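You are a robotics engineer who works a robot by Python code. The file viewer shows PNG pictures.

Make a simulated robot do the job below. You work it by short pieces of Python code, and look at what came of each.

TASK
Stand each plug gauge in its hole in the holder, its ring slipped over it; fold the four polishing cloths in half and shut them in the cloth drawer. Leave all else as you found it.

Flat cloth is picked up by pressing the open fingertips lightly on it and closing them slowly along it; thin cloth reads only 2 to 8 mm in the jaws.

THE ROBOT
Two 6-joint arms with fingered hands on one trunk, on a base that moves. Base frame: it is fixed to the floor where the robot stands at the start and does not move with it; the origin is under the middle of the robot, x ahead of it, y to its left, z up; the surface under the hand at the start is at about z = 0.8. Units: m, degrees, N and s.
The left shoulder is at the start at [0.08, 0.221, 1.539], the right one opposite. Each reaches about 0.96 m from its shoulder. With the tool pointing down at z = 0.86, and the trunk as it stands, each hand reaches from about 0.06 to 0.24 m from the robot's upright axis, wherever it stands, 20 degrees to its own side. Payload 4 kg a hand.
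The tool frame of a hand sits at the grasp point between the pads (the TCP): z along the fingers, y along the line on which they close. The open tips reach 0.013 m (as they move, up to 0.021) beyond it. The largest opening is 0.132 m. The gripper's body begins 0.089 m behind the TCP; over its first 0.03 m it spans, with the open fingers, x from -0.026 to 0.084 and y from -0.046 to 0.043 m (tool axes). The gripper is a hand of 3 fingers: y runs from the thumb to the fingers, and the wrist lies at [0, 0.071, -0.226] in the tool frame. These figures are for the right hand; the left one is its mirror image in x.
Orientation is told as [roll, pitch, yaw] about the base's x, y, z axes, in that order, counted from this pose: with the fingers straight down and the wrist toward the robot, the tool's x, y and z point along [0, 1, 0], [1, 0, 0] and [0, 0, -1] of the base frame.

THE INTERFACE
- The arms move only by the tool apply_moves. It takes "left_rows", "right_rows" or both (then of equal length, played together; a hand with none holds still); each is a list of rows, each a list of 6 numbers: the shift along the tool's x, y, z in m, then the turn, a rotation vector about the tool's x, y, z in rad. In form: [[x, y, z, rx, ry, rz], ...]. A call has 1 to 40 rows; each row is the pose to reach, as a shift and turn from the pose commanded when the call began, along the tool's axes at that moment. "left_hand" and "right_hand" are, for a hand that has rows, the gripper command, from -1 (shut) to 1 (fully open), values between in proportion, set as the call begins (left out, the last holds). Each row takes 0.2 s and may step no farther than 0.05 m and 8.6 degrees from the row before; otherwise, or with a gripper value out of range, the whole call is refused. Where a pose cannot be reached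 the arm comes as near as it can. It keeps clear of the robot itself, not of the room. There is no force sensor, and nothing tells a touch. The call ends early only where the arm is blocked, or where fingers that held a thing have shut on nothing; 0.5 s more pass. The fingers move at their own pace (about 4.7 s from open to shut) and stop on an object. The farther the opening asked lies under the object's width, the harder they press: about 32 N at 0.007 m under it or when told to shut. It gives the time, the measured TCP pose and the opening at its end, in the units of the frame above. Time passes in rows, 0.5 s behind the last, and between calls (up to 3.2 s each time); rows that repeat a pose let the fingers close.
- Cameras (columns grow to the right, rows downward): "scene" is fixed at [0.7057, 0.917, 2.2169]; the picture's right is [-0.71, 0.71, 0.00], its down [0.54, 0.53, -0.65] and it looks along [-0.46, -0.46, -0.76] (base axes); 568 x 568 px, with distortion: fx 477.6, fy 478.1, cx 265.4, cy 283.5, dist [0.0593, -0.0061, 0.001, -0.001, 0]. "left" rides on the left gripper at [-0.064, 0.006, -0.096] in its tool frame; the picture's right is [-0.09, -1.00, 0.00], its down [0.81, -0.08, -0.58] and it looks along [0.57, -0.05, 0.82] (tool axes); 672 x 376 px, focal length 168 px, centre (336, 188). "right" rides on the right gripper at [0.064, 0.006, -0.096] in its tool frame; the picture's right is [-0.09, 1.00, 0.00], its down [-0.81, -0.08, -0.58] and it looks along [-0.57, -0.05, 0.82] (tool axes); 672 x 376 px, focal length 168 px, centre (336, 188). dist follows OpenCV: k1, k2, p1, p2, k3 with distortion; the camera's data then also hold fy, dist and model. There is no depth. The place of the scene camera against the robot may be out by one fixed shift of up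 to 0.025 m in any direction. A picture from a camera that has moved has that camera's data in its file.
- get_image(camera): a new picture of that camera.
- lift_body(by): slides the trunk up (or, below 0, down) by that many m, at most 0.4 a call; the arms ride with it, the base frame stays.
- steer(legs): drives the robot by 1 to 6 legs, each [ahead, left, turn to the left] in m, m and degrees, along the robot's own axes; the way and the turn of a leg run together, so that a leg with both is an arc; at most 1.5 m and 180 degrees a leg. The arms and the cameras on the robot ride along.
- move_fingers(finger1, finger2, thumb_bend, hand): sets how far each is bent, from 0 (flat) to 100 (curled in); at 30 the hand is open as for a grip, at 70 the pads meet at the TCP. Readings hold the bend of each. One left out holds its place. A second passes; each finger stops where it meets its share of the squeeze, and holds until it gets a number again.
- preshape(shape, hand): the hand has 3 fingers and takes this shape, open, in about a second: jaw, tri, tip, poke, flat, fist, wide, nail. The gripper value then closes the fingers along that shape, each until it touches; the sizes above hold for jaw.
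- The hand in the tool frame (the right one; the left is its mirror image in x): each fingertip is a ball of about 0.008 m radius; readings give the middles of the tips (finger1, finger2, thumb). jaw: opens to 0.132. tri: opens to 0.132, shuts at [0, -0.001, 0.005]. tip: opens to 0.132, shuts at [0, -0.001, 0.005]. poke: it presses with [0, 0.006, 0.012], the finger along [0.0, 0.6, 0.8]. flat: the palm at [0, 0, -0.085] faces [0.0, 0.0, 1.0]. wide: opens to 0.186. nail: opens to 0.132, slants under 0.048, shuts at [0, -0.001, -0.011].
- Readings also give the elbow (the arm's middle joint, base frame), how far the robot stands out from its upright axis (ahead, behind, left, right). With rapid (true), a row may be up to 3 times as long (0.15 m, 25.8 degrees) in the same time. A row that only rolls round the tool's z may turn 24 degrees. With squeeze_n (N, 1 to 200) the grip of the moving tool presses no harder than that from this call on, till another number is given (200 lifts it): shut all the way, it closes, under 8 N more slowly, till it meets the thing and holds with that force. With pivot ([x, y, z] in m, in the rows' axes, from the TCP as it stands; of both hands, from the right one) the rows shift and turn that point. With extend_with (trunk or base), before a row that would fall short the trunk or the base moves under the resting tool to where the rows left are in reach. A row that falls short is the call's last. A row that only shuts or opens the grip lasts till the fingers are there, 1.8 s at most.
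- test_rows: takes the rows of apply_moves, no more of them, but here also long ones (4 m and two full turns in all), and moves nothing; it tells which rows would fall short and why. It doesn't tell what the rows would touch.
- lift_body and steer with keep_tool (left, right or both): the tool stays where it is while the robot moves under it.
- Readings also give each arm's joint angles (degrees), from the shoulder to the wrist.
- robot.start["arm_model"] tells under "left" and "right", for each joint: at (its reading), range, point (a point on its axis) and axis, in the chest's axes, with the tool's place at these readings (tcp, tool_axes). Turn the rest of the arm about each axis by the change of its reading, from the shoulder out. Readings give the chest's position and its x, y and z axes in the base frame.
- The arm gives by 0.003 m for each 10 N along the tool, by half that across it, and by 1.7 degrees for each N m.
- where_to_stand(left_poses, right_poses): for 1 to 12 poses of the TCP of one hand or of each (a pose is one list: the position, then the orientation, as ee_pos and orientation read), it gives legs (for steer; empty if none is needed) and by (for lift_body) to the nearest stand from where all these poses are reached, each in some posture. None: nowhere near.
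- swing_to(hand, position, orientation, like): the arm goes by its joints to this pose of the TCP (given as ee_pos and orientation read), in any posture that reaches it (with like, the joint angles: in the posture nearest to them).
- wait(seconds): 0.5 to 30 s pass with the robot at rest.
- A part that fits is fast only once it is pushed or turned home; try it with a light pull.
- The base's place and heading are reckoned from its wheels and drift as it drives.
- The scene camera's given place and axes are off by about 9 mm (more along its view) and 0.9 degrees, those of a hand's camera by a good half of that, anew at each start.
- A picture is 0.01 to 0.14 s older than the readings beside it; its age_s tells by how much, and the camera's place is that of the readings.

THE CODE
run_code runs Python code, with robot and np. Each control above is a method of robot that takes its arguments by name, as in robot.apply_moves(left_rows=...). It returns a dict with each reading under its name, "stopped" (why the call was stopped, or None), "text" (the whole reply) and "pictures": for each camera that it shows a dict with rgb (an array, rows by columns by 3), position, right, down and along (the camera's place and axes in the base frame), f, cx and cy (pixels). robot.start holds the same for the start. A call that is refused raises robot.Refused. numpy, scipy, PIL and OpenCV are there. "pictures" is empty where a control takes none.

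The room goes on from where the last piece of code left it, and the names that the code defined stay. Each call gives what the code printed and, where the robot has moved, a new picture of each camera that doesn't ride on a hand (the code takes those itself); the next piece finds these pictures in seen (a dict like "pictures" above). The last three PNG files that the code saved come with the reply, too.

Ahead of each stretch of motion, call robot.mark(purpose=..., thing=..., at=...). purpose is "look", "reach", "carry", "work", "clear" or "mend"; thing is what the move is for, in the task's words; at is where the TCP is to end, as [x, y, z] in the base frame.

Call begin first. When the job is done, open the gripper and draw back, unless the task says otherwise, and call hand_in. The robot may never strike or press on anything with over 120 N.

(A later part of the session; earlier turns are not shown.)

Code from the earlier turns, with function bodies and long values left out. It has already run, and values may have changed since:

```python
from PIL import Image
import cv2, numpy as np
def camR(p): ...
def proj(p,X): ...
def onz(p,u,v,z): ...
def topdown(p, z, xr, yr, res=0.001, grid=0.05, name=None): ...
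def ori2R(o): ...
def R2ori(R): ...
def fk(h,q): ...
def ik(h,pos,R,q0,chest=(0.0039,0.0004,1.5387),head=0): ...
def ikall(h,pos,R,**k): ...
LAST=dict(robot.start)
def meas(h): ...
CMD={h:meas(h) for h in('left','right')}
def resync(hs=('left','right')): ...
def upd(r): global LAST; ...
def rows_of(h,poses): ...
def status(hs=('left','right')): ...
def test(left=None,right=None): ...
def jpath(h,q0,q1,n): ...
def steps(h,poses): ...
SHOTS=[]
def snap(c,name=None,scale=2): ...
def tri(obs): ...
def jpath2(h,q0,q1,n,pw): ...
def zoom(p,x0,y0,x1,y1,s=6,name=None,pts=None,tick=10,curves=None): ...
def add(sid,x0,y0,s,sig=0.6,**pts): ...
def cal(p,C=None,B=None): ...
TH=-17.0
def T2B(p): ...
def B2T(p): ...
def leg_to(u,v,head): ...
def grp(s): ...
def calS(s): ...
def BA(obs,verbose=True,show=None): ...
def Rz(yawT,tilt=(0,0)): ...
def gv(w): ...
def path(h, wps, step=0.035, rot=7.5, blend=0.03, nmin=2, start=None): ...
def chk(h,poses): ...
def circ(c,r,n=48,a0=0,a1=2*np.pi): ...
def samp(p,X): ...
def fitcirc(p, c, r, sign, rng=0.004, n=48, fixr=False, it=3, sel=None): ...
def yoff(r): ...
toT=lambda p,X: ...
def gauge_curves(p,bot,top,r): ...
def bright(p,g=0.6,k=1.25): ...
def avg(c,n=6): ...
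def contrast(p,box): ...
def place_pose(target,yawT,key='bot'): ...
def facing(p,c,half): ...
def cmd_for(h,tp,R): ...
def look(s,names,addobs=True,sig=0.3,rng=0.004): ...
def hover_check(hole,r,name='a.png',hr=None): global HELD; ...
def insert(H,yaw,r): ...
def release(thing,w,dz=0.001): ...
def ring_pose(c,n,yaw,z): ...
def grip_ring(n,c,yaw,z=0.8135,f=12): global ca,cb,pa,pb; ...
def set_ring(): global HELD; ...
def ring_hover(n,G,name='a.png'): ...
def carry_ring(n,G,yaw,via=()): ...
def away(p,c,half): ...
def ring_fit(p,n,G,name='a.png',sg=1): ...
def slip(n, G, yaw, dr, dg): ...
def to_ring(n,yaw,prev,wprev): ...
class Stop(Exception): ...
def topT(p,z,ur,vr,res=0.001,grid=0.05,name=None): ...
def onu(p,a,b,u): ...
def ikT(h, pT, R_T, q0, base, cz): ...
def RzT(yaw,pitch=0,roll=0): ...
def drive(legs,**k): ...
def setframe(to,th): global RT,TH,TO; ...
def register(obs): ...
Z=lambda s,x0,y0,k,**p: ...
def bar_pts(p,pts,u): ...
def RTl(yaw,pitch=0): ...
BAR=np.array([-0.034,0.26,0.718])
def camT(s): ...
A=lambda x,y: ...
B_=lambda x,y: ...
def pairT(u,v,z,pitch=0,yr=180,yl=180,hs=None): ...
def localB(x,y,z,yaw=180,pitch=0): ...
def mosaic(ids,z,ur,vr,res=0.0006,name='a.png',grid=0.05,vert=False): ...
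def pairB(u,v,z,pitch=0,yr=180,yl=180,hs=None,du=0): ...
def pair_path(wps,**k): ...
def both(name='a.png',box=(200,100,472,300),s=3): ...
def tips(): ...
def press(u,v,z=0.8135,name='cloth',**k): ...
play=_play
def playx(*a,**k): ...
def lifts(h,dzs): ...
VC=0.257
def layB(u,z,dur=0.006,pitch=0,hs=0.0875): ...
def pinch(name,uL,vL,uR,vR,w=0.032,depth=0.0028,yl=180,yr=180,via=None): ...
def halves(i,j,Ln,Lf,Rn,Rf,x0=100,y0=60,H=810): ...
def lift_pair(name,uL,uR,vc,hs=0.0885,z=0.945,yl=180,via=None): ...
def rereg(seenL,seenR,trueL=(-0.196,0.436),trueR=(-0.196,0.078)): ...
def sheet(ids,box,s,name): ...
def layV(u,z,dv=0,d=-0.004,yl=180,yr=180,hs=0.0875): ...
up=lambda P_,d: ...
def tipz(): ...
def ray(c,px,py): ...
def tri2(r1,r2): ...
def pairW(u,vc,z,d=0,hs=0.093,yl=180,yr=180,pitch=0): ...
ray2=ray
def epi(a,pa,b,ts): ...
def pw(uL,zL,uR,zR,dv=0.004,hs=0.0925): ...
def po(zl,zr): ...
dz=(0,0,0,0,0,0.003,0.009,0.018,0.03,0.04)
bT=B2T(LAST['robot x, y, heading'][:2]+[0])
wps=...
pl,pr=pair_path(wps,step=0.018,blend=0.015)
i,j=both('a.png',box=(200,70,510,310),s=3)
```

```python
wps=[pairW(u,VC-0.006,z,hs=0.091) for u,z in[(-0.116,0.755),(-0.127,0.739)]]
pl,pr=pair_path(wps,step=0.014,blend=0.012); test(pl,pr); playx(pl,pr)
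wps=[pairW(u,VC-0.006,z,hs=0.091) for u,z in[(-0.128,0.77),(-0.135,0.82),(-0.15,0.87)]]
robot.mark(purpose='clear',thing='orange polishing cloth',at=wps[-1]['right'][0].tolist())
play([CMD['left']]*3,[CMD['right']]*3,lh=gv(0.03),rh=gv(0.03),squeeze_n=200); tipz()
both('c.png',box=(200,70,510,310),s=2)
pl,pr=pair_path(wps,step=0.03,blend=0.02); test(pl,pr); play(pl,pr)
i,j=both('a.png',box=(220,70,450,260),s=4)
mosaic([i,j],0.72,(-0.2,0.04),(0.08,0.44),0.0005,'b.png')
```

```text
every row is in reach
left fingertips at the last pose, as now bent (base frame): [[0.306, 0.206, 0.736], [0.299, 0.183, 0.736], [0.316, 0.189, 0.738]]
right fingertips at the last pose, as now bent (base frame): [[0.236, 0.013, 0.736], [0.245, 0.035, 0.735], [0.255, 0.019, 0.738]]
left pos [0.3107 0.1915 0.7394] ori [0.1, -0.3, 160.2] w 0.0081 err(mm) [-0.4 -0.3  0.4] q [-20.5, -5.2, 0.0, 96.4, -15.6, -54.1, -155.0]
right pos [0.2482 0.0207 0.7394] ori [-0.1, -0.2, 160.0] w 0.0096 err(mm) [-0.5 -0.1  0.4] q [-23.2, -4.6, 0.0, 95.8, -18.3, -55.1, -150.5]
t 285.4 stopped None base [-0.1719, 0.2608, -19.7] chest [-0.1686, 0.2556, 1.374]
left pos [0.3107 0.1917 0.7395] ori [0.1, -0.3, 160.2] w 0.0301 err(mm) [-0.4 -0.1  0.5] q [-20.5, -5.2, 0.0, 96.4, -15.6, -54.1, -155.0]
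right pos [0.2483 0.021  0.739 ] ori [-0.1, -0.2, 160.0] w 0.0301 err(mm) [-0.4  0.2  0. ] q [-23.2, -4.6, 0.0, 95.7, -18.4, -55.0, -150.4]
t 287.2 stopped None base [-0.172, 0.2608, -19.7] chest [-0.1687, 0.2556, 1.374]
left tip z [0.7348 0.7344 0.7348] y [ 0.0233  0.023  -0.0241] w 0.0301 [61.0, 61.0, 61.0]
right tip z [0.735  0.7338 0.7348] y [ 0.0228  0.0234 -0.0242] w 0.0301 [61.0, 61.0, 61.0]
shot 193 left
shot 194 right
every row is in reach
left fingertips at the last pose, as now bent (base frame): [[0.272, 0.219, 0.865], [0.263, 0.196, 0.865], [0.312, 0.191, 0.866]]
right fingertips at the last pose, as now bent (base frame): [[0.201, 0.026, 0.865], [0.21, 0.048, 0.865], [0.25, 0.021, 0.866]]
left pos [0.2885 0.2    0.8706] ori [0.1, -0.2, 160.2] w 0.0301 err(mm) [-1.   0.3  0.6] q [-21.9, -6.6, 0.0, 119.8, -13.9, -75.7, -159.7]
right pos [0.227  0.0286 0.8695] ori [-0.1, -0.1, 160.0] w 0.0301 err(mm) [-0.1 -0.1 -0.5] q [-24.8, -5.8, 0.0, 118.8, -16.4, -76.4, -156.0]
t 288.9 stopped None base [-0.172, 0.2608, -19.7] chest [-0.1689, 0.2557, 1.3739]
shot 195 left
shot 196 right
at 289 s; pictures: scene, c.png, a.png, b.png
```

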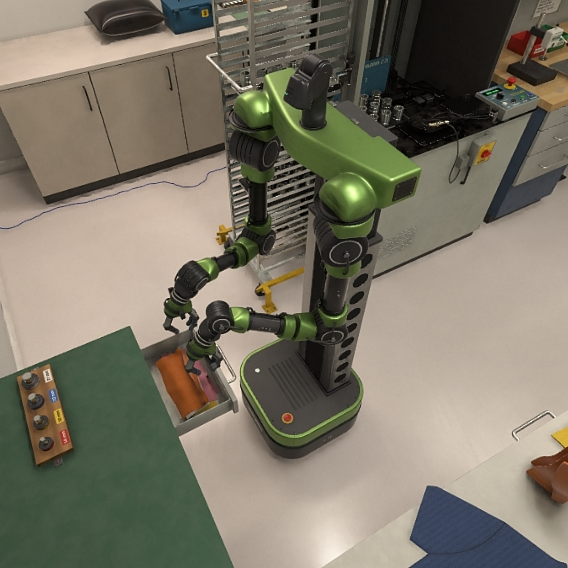

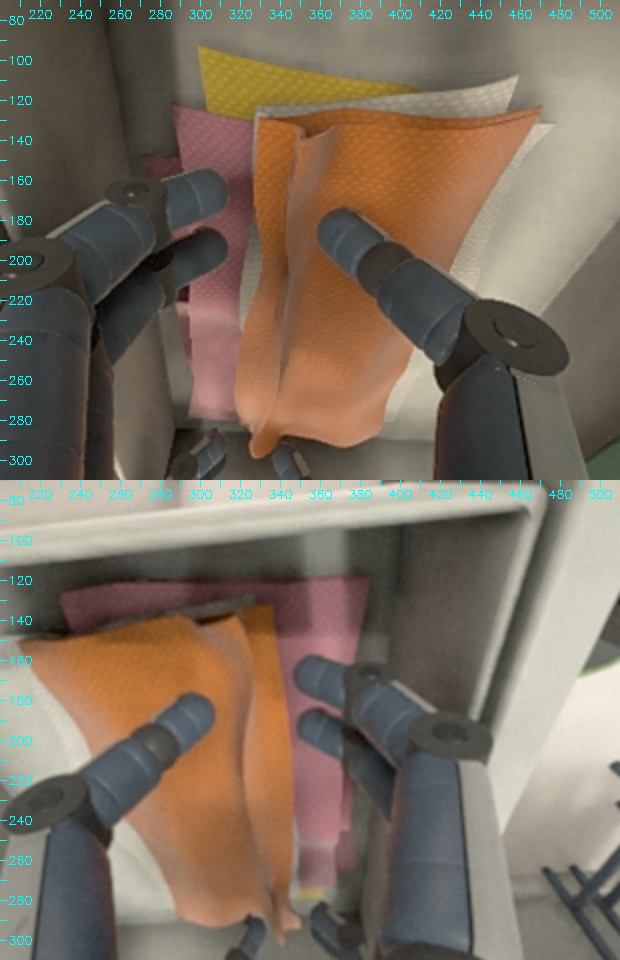

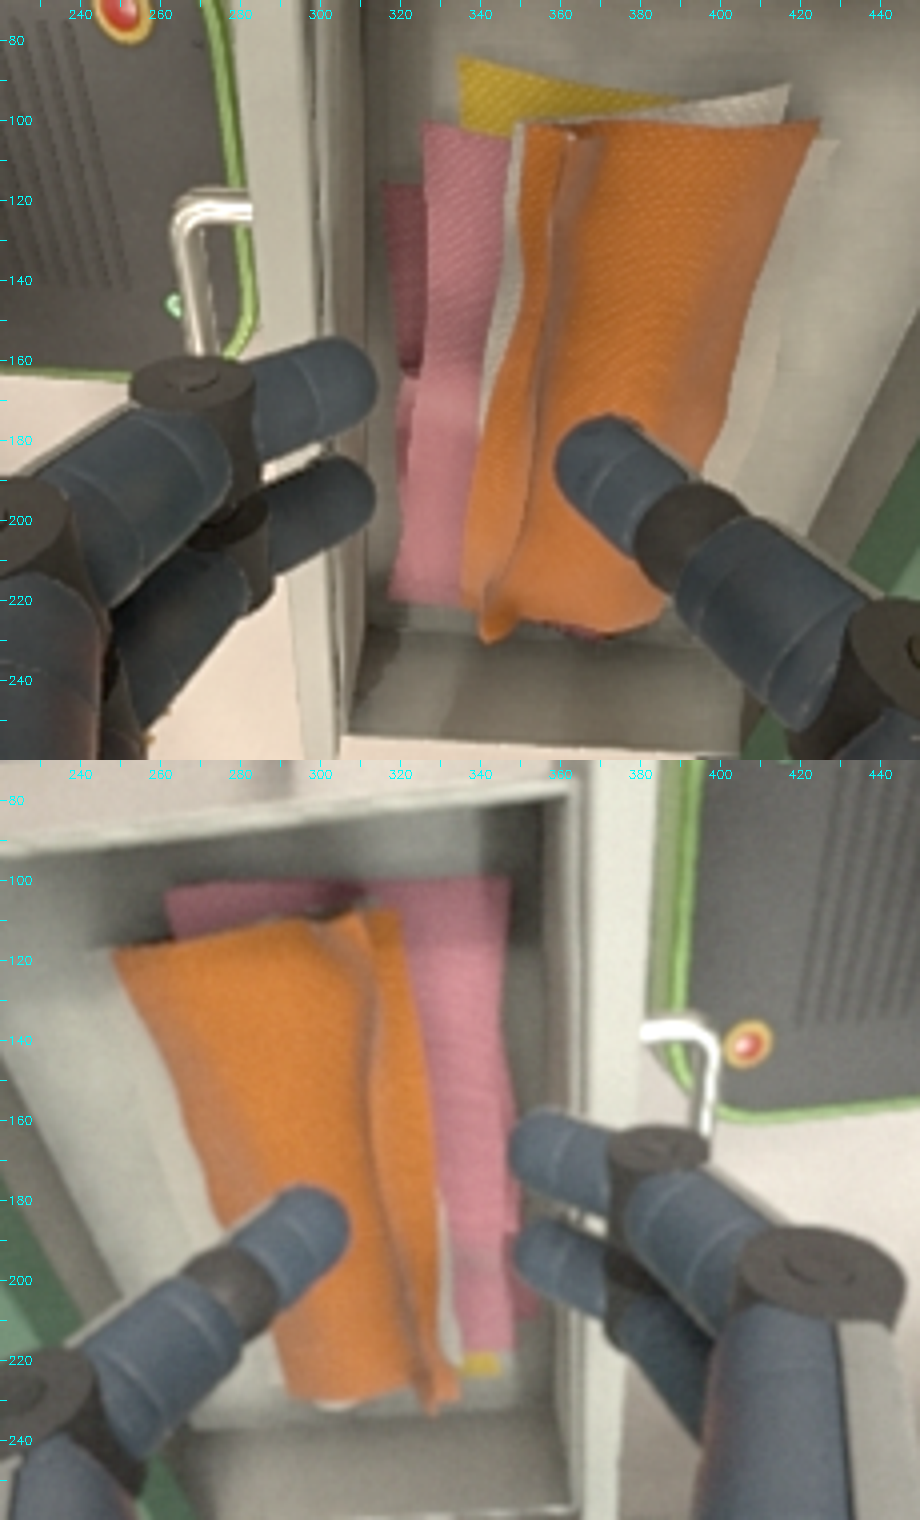

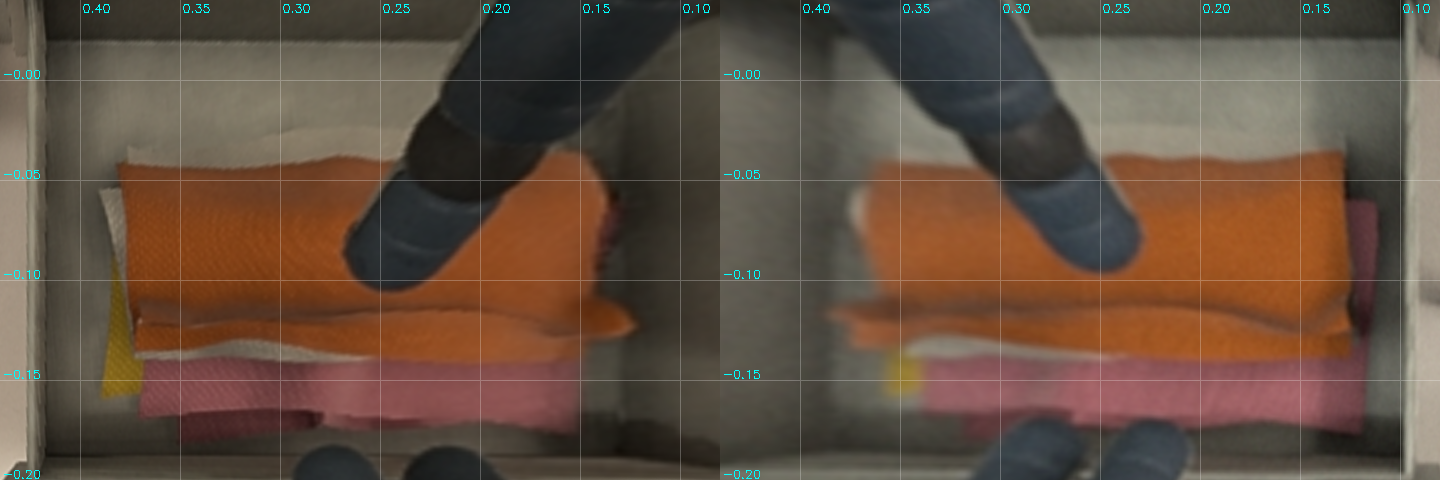

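```python
a,b=camT(195),camT(196)
pts={'L hem':((425,100),(291,229)),'L fold':((351,101),(335,229.5)),'L fin':((361,104),(328.5,234)),'R hem':((387,219),(248,118)),'R fold':((336,221.5),(320,108)),'R fin':((343,231),(309,110))}
for k,(p1,p2) in pts.items(): print(k,tri2(ray2(a,*p1),ray2(b,*p2)))
Image.fromarray(np.vstack([zoom(bright(SHOTS[193],0.8,1.2),300,95,490,175,6),zoom(bright(SHOTS[193],0.8,1.2),280,240,470,310,6),zoom(bright(SHOTS[194],0.8,1.2),190,115,380,185,6),zoom(bright(SHOTS[194],0.8,1.2),220,245,410,315,6)])).save('a.png')
s=snap('scene'); zoom(bright(s,0.9,1.0),140,330,250,435,9,'c.png');
```

```text
L hem [-0.0315  0.3796  0.7035]
L fold [-0.1351  0.3725  0.7218]
L fin [-0.1223  0.3717  0.7334]
R hem [-0.0194  0.1348  0.6892]
R fold [-0.1363  0.1298  0.7019]
R fin [-0.1222  0.1271  0.725 ]
shot 197 scene
at 289 s; pictures: a.png, c.png
```

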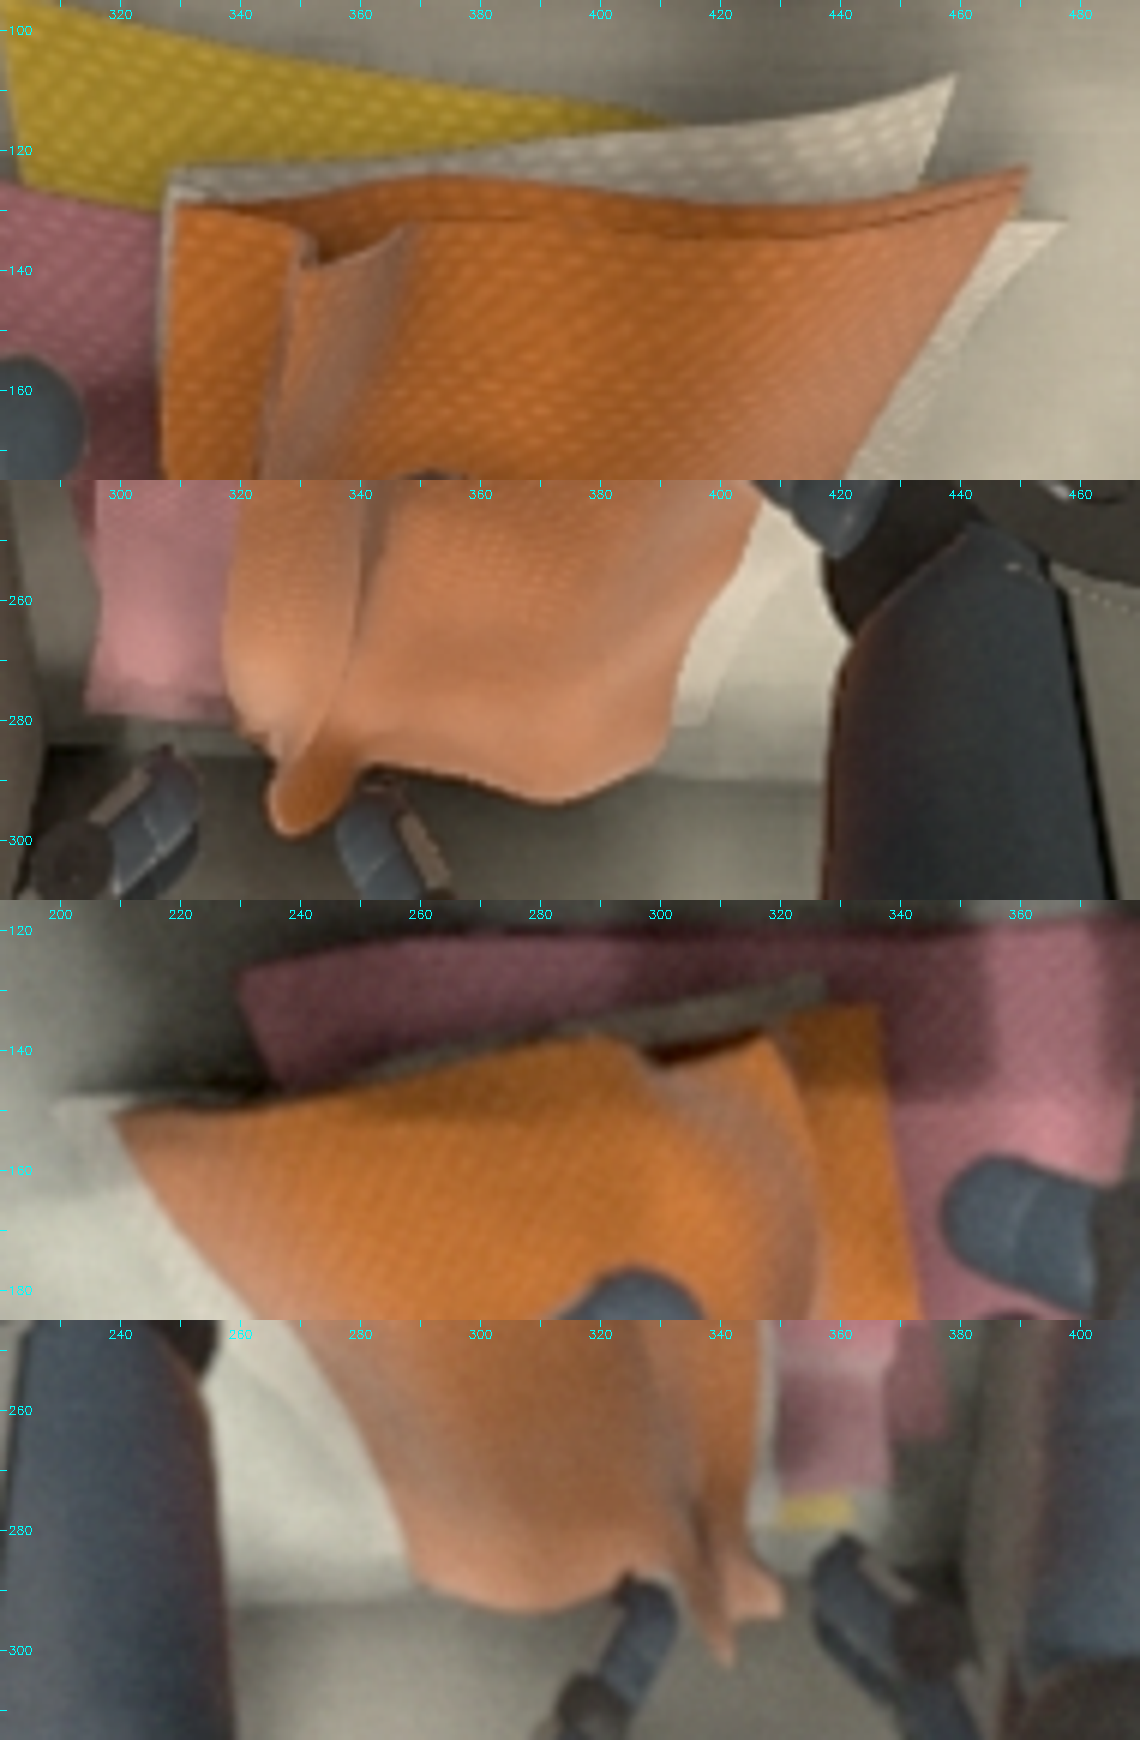

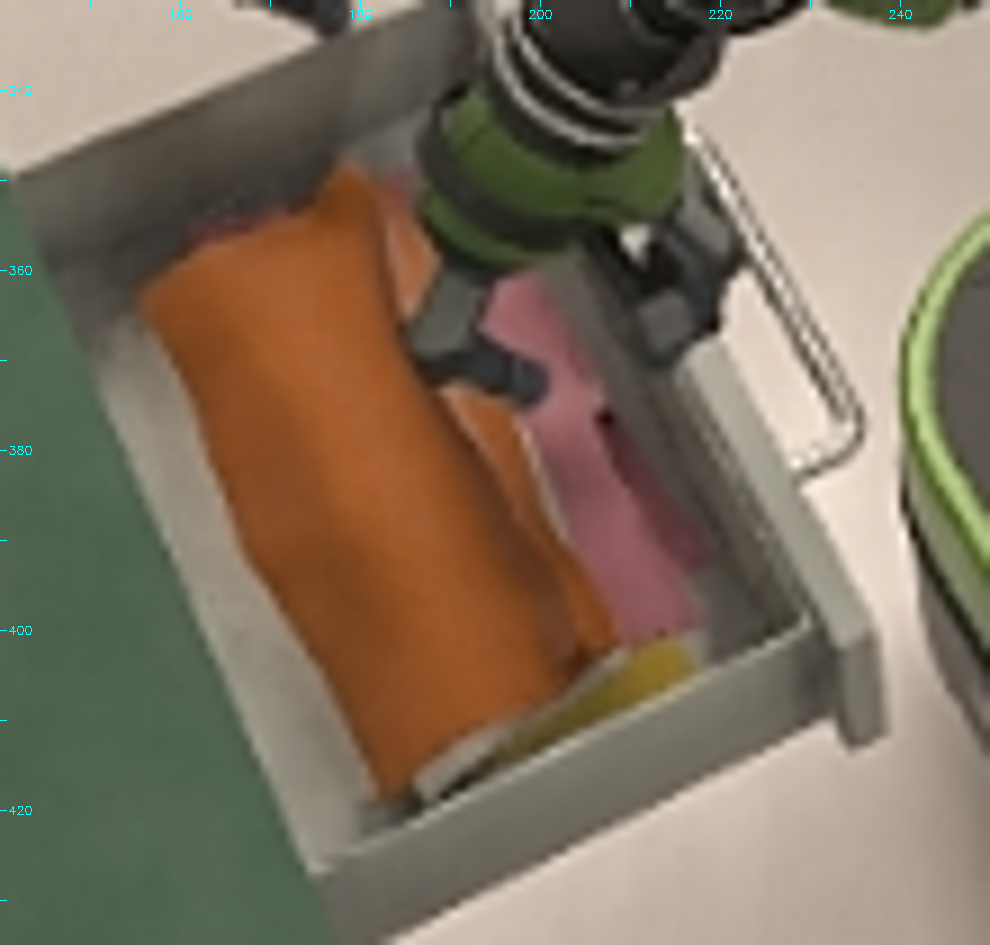

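```python
print(BAR)
mosaic([195,196],0.718,(-0.30,-0.12),(0.08,0.44),0.0005,'a.png',grid=0.02)
bT=B2T(LAST['robot x, y, heading'][:2]+[0]); print(bT)
for p0 in (25,35,45):
  for v in (0.225,):
    wps=[(T2B([-0.24,0.19,0.86]),RTl(180,p0*0.5)),(T2B([-0.30,v,0.79]),RTl(180,p0)),(T2B([-0.297,v,0.707]),RTl(180,p0)),(T2B([-0.057,v,0.707]),RTl(180,45))]
    pp=path('right',wps,step=0.03,blend=0.02); print('pitch',p0,len(pp)); test(right=pp)
```

```text
[-0.034  0.26   0.718]
[-0.6045  0.2411  0.    ]
pitch 25 19
every row is in reach
right fingertips at the last pose, as now bent (base frame): [[0.321, 0.051, 0.687], [0.329, 0.074, 0.687], [0.355, 0.051, 0.721]]
pitch 35 19
every row is in reach
right fingertips at the last pose, as now bent (base frame): [[0.321, 0.051, 0.687], [0.329, 0.074, 0.687], [0.355, 0.051, 0.721]]
pitch 45 19
every row is in reach
right fingertips at the last pose, as now bent (base frame): [[0.321, 0.051, 0.687], [0.329, 0.074, 0.687], [0.355, 0.051, 0.721]]
at 289 s; pictures: scene, a.png
```

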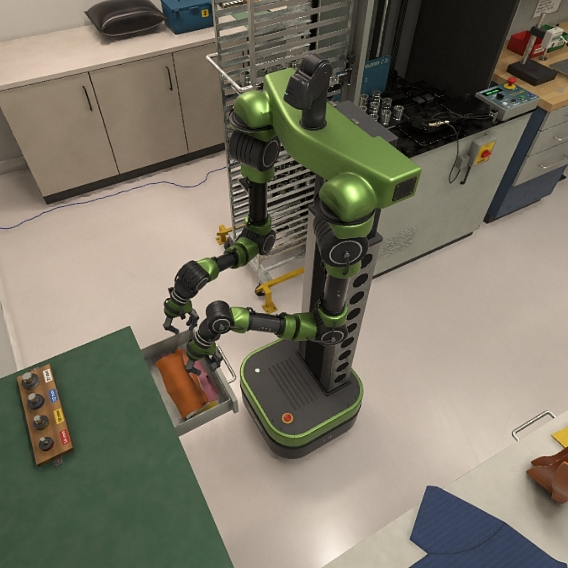

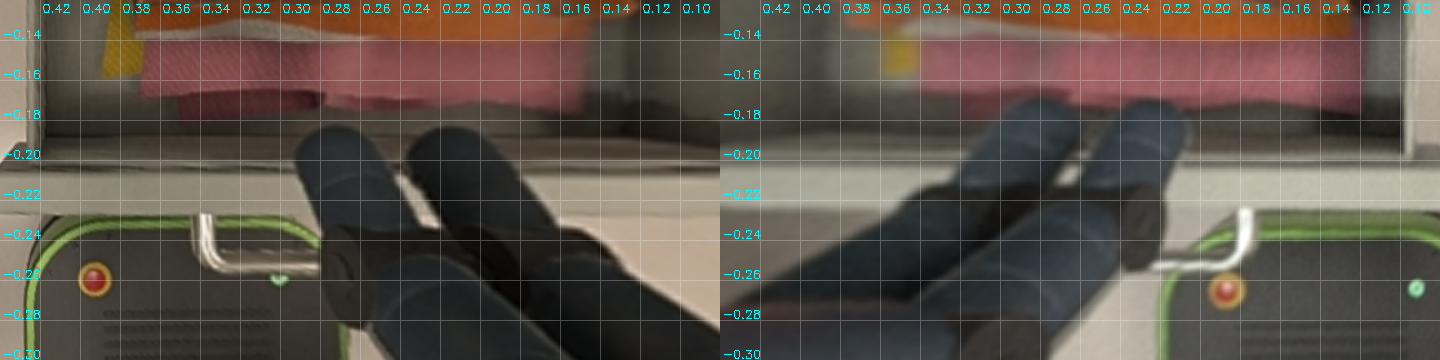

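```python
v=0.24
wps=[(T2B([-0.24,0.19,0.86]),RTl(180,20)),(T2B([-0.305,0.23,0.79]),RTl(180,40)),(T2B([-0.298,v,0.707]),RTl(180,45)),(T2B([-0.276,v,0.707]),RTl(180,45))]
pp=path('right',wps,step=0.03,blend=0.02); push=path('right',[(T2B([-0.068,v,0.707]),RTl(180,45))],step=0.018,start=wps[-1])
test(right=pp+push)
robot.mark(purpose='reach',thing='cloth drawer',at=wps[-1][0].tolist())
playx(right=pp,rh=gv(0.0))
i,j=both('a.png',box=(130,20,542,340),s=2); tipz()
```

```text
every row is in reach
right fingertips at the last pose, as now bent (base frame): [[0.316, 0.069, 0.687], [0.324, 0.092, 0.687], [0.35, 0.069, 0.721]]
right pos [0.1361 0.1473 0.707 ] ori [0.3, 44.9, 160.1] w 0.0009 err(mm) [-0.1  0.2  0. ] q [-81.0, -15.6, 0.0, 79.2, -89.2, -80.4, -64.3]
t 291.9 stopped None base [-0.172, 0.2608, -19.7] chest [-0.1695, 0.2558, 1.374]
shot 198 left
shot 199 right
left tip z [0.8658 0.8654 0.8658] y [ 0.0233  0.023  -0.0241] w 0.0301 [61.0, 61.0, 61.0]
right tip z [0.7001 0.6997 0.7096] y [ 0.0054  0.0055 -0.0058] w 0.0009 [71.0, 71.0, 76.0]
at 292 s; pictures: scene, a.png
```

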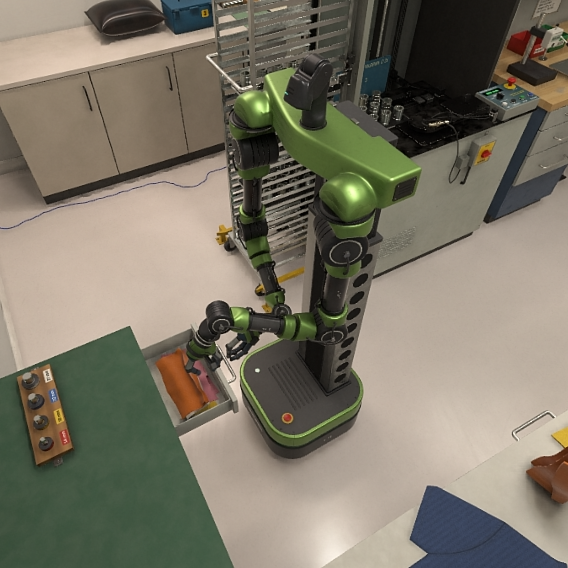

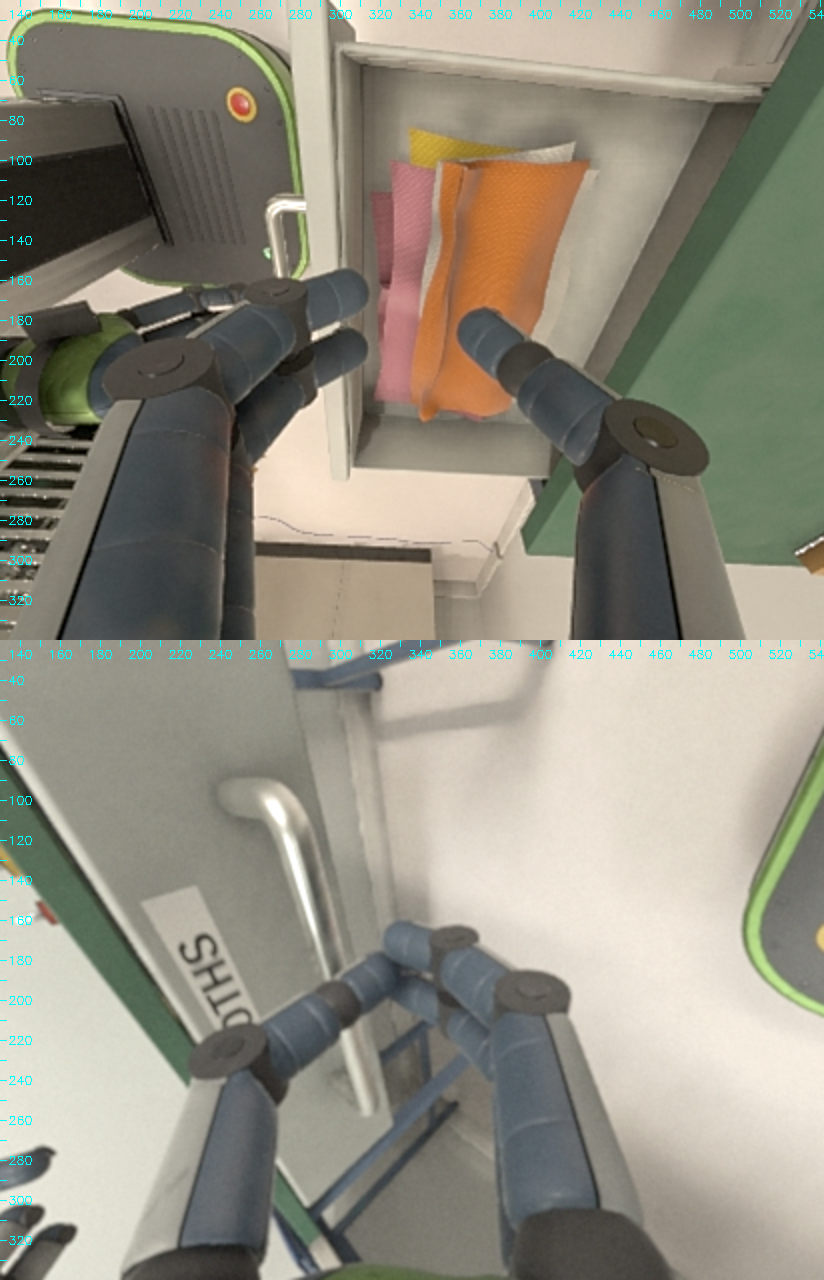

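```python
robot.mark(purpose='work',thing='cloth drawer',at=push[-1][0].tolist())
playx(right=push); tipz()
i,j=both('a.png',box=(130,20,572,340),s=2)
print(B2T(meas('right')[0]))
```

```text
right pos [0.3312 0.0762 0.7067] ori [0.4, 45.0, 160.2] w 0.0043 err(mm) [-0.3  0.4 -0.3] q [-42.2, -0.3, 0.0, 64.7, -109.3, -46.0, -58.9]
t 295.3 stopped None base [-0.172, 0.2608, -19.7] chest [-0.1691, 0.256, 1.3739]
left tip z [0.8659 0.8655 0.8659] y [ 0.0233  0.023  -0.0241] w 0.0301 [61.0, 61.0, 61.0]
right tip z [0.7073 0.7071 0.7112] y [-0.0022 -0.0023 -0.0036] w 0.0043 [74.0, 74.0, 68.0]
shot 200 left
shot 201 right
[-0.0685  0.2403  0.7067]
at 295 s; pictures: scene, a.png
```

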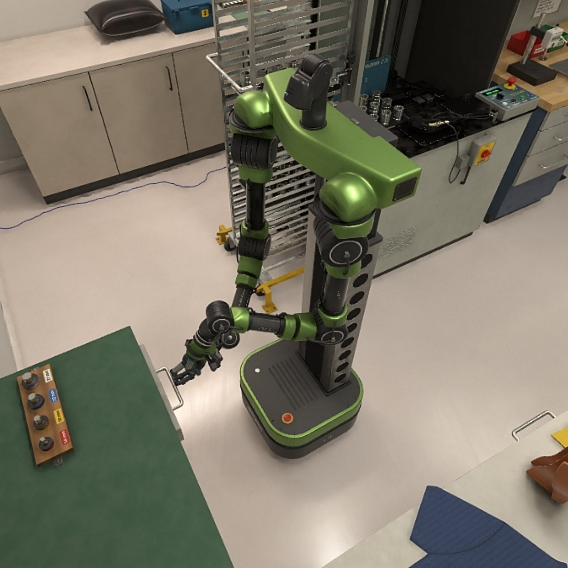

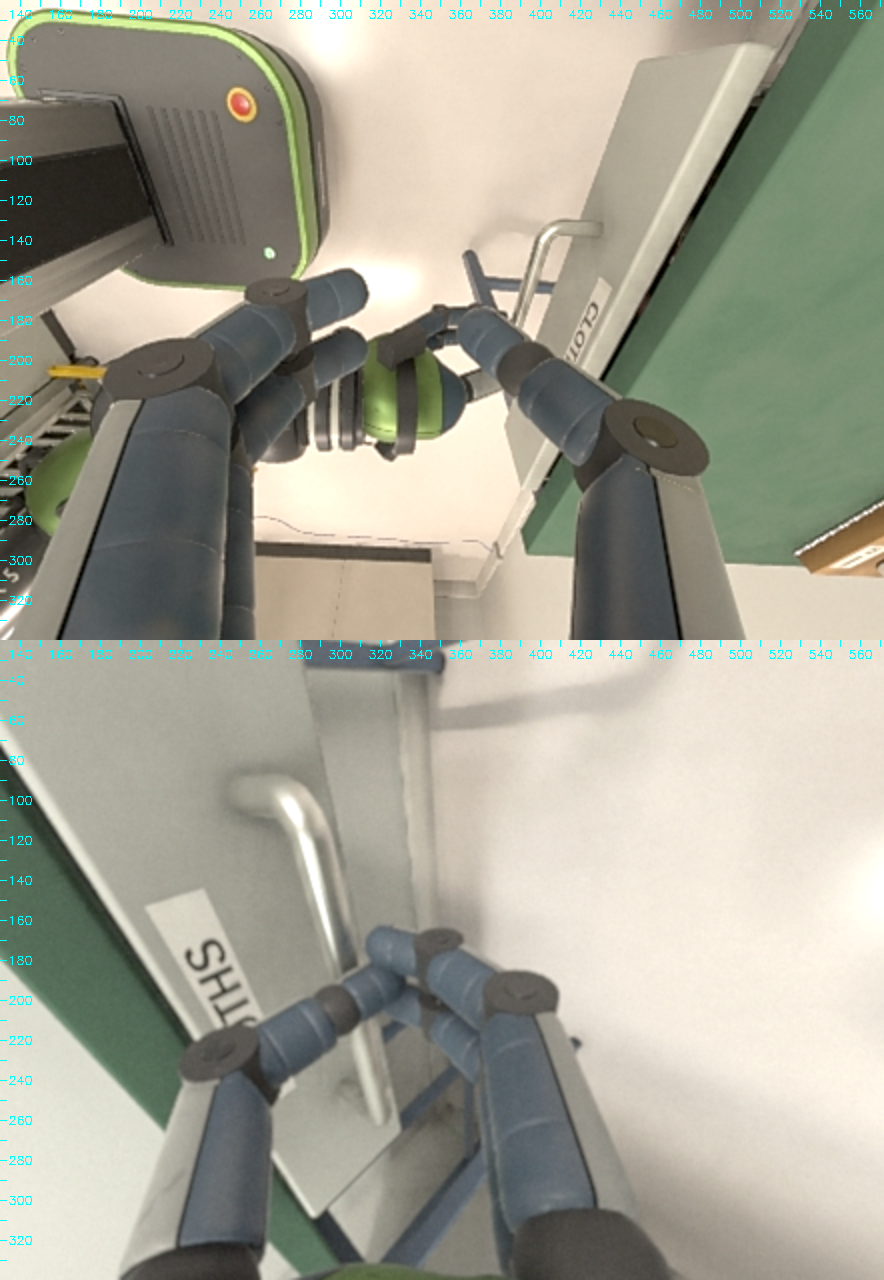

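```python
a=camT(200)
print('front outer top',onz(a,499,42,0.767),onz(a,438,178,0.767),'inner',onz(a,517,46,0.767))
print('table edge',onz(a,556,20,0.8),onz(a,440,200,0.8))
mosaic([200],0.767,(-0.1,0.06),(0.2,0.5),0.0003,'a.png',grid=0.01)
s=snap('scene'); s0=dict(robot.start['pictures']['scene'])
Image.fromarray(np.hstack([zoom(s0,120,320,210,460,6),zoom(s,120,320,210,460,6)])).save('b.png')
```

```text
front outer top [-0.0169  0.4354  0.767 ] [-0.0092  0.2953  0.767 ] inner [0.0006 0.4342 0.767 ]
table edge [-0.0092  0.4443  0.8   ] [-0.0179  0.283   0.8   ]
shot 202 scene
at 296 s; pictures: a.png, b.png
```

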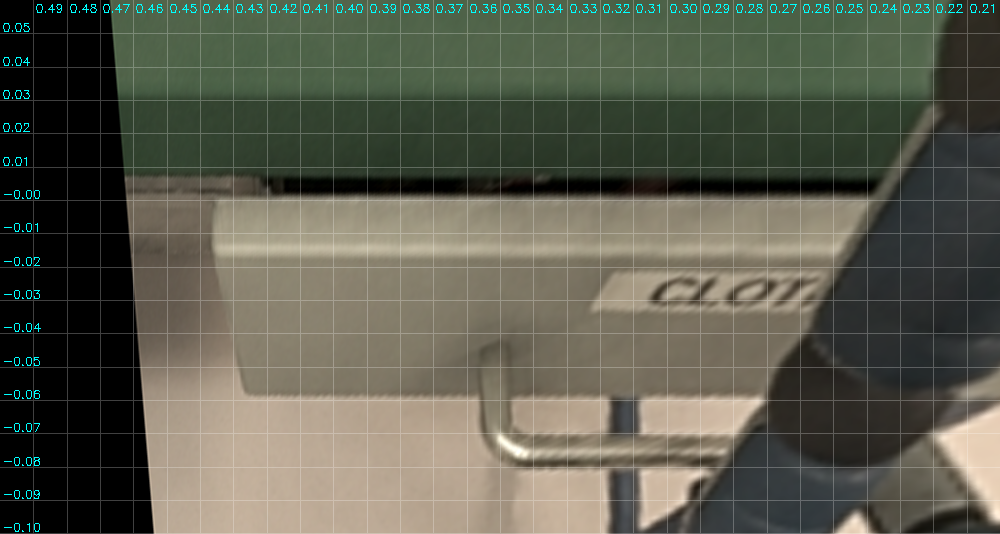

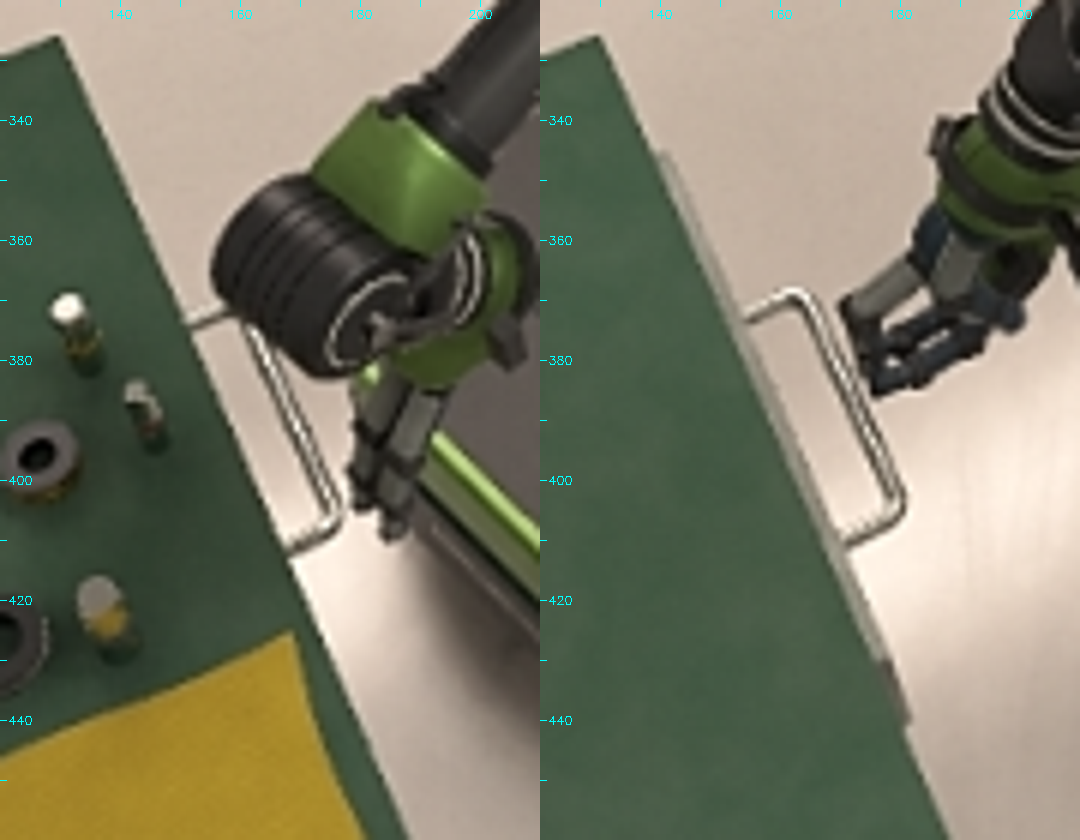

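```python
seq=[(T2B([u,v,0.707]),RTl(180,45)) for u in(-0.062,-0.056,-0.051,-0.048,-0.046)]
robot.mark(purpose='work',thing='cloth drawer',at=seq[-1][0].tolist())
play(right=seq); tipz(); print(B2T(meas('right')[0]))
i,j=both(None); mosaic([i],0.767,(-0.1,0.06),(0.2,0.5),0.0003,'a.png',grid=0.01)
s=snap('scene'); Image.fromarray(np.hstack([zoom(s0,140,360,195,425,10),zoom(s,140,360,195,425,10)])).save('b.png')
```

```text
right pos [0.3509 0.0689 0.7059] ori [0.4, 44.9, 160.3] w 0.0053 err(mm) [-1.3  0.7 -1.1] q [-39.8, 2.3, 0.0, 61.5, -111.5, -44.0, -57.3]
t 297.6 stopped None base [-0.172, 0.2608, -19.7] chest [-0.1692, 0.2562, 1.3739]
left tip z [0.8659 0.8655 0.8659] y [ 0.0233  0.023  -0.0241] w 0.0301 [61.0, 61.0, 61.0]
right tip z [0.7032 0.7037 0.7108] y [ 0.0005 -0.0007 -0.0052] w 0.0053 [73.0, 73.0, 67.0]
[-0.0475  0.2402  0.7059]
shot 203 left
shot 204 right
shot 205 scene
at 298 s; pictures: scene, a.png, b.png
```

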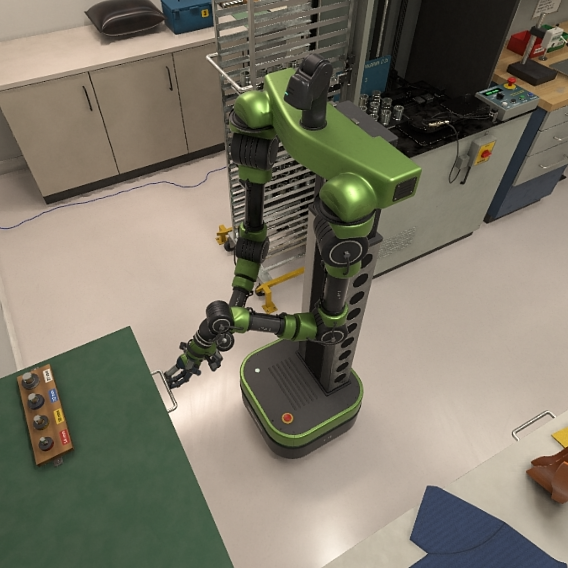

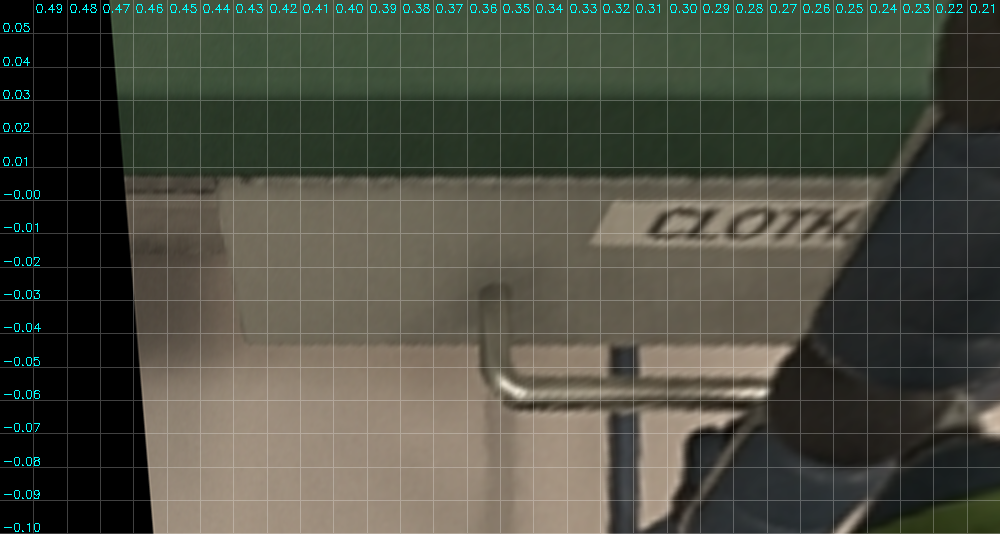

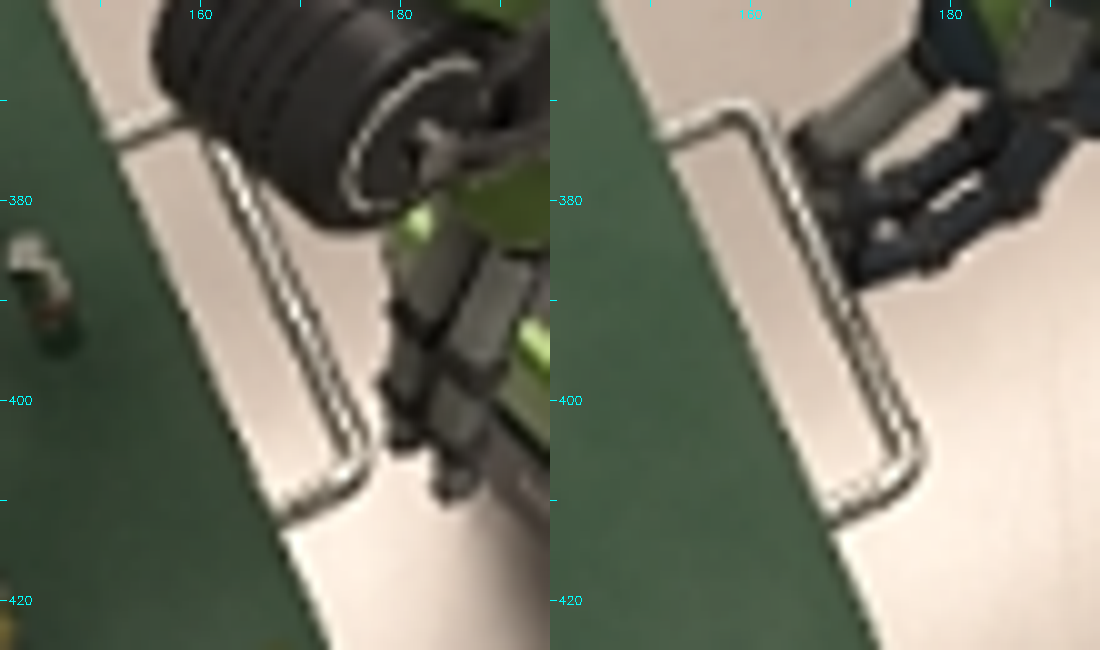

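```python
wps=[(T2B([-0.11,0.235,0.715]),RTl(180,45)),(T2B([-0.17,0.17,0.80]),RTl(180,28)),(T2B([-0.17,0.13,0.88]),RTl(180,15))]
pp=path('right',wps,step=0.025,blend=0.03); test(right=pp)
robot.mark(purpose='clear',thing='cloth drawer',at=wps[-1][0].tolist())
play(right=pp,rh=gv(0.07))
i,j=both(None); s=snap('scene')
Image.fromarray(np.vstack([np.array(Image.fromarray(bright(SHOTS[k],0.8,1.1)['rgb']).resize((1344,752),Image.LANCZOS)) for k in(i,j)])).save('a.png')
Image.fromarray(np.hstack([zoom(s0,0,320,200,500,4),zoom(s,0,320,200,500,4)])).save('b.png')
Image.fromarray(np.hstack([s0['rgb'],s['rgb']])).resize((1704,852),Image.LANCZOS).save('c.png')
```

```text
every row is in reach
right fingertips at the last pose, as now bent (base frame): [[0.194, -0.004, 0.876], [0.202, 0.019, 0.876], [0.202, 0.006, 0.883]]
right pos [0.1985 0.0076 0.8793] ori [0.2, 15.1, 160.3] w 0.0704 err(mm) [ 0.5  0.2 -0.7] q [-26.4, -19.4, 0.0, 127.7, -25.6, -58.9, -150.2]
t 300.7 stopped None base [-0.172, 0.2608, -19.7] chest [-0.1692, 0.2557, 1.3739]
shot 206 left
shot 207 right
shot 208 scene
at 301 s; pictures: scene, a.png, b.png, c.png
```

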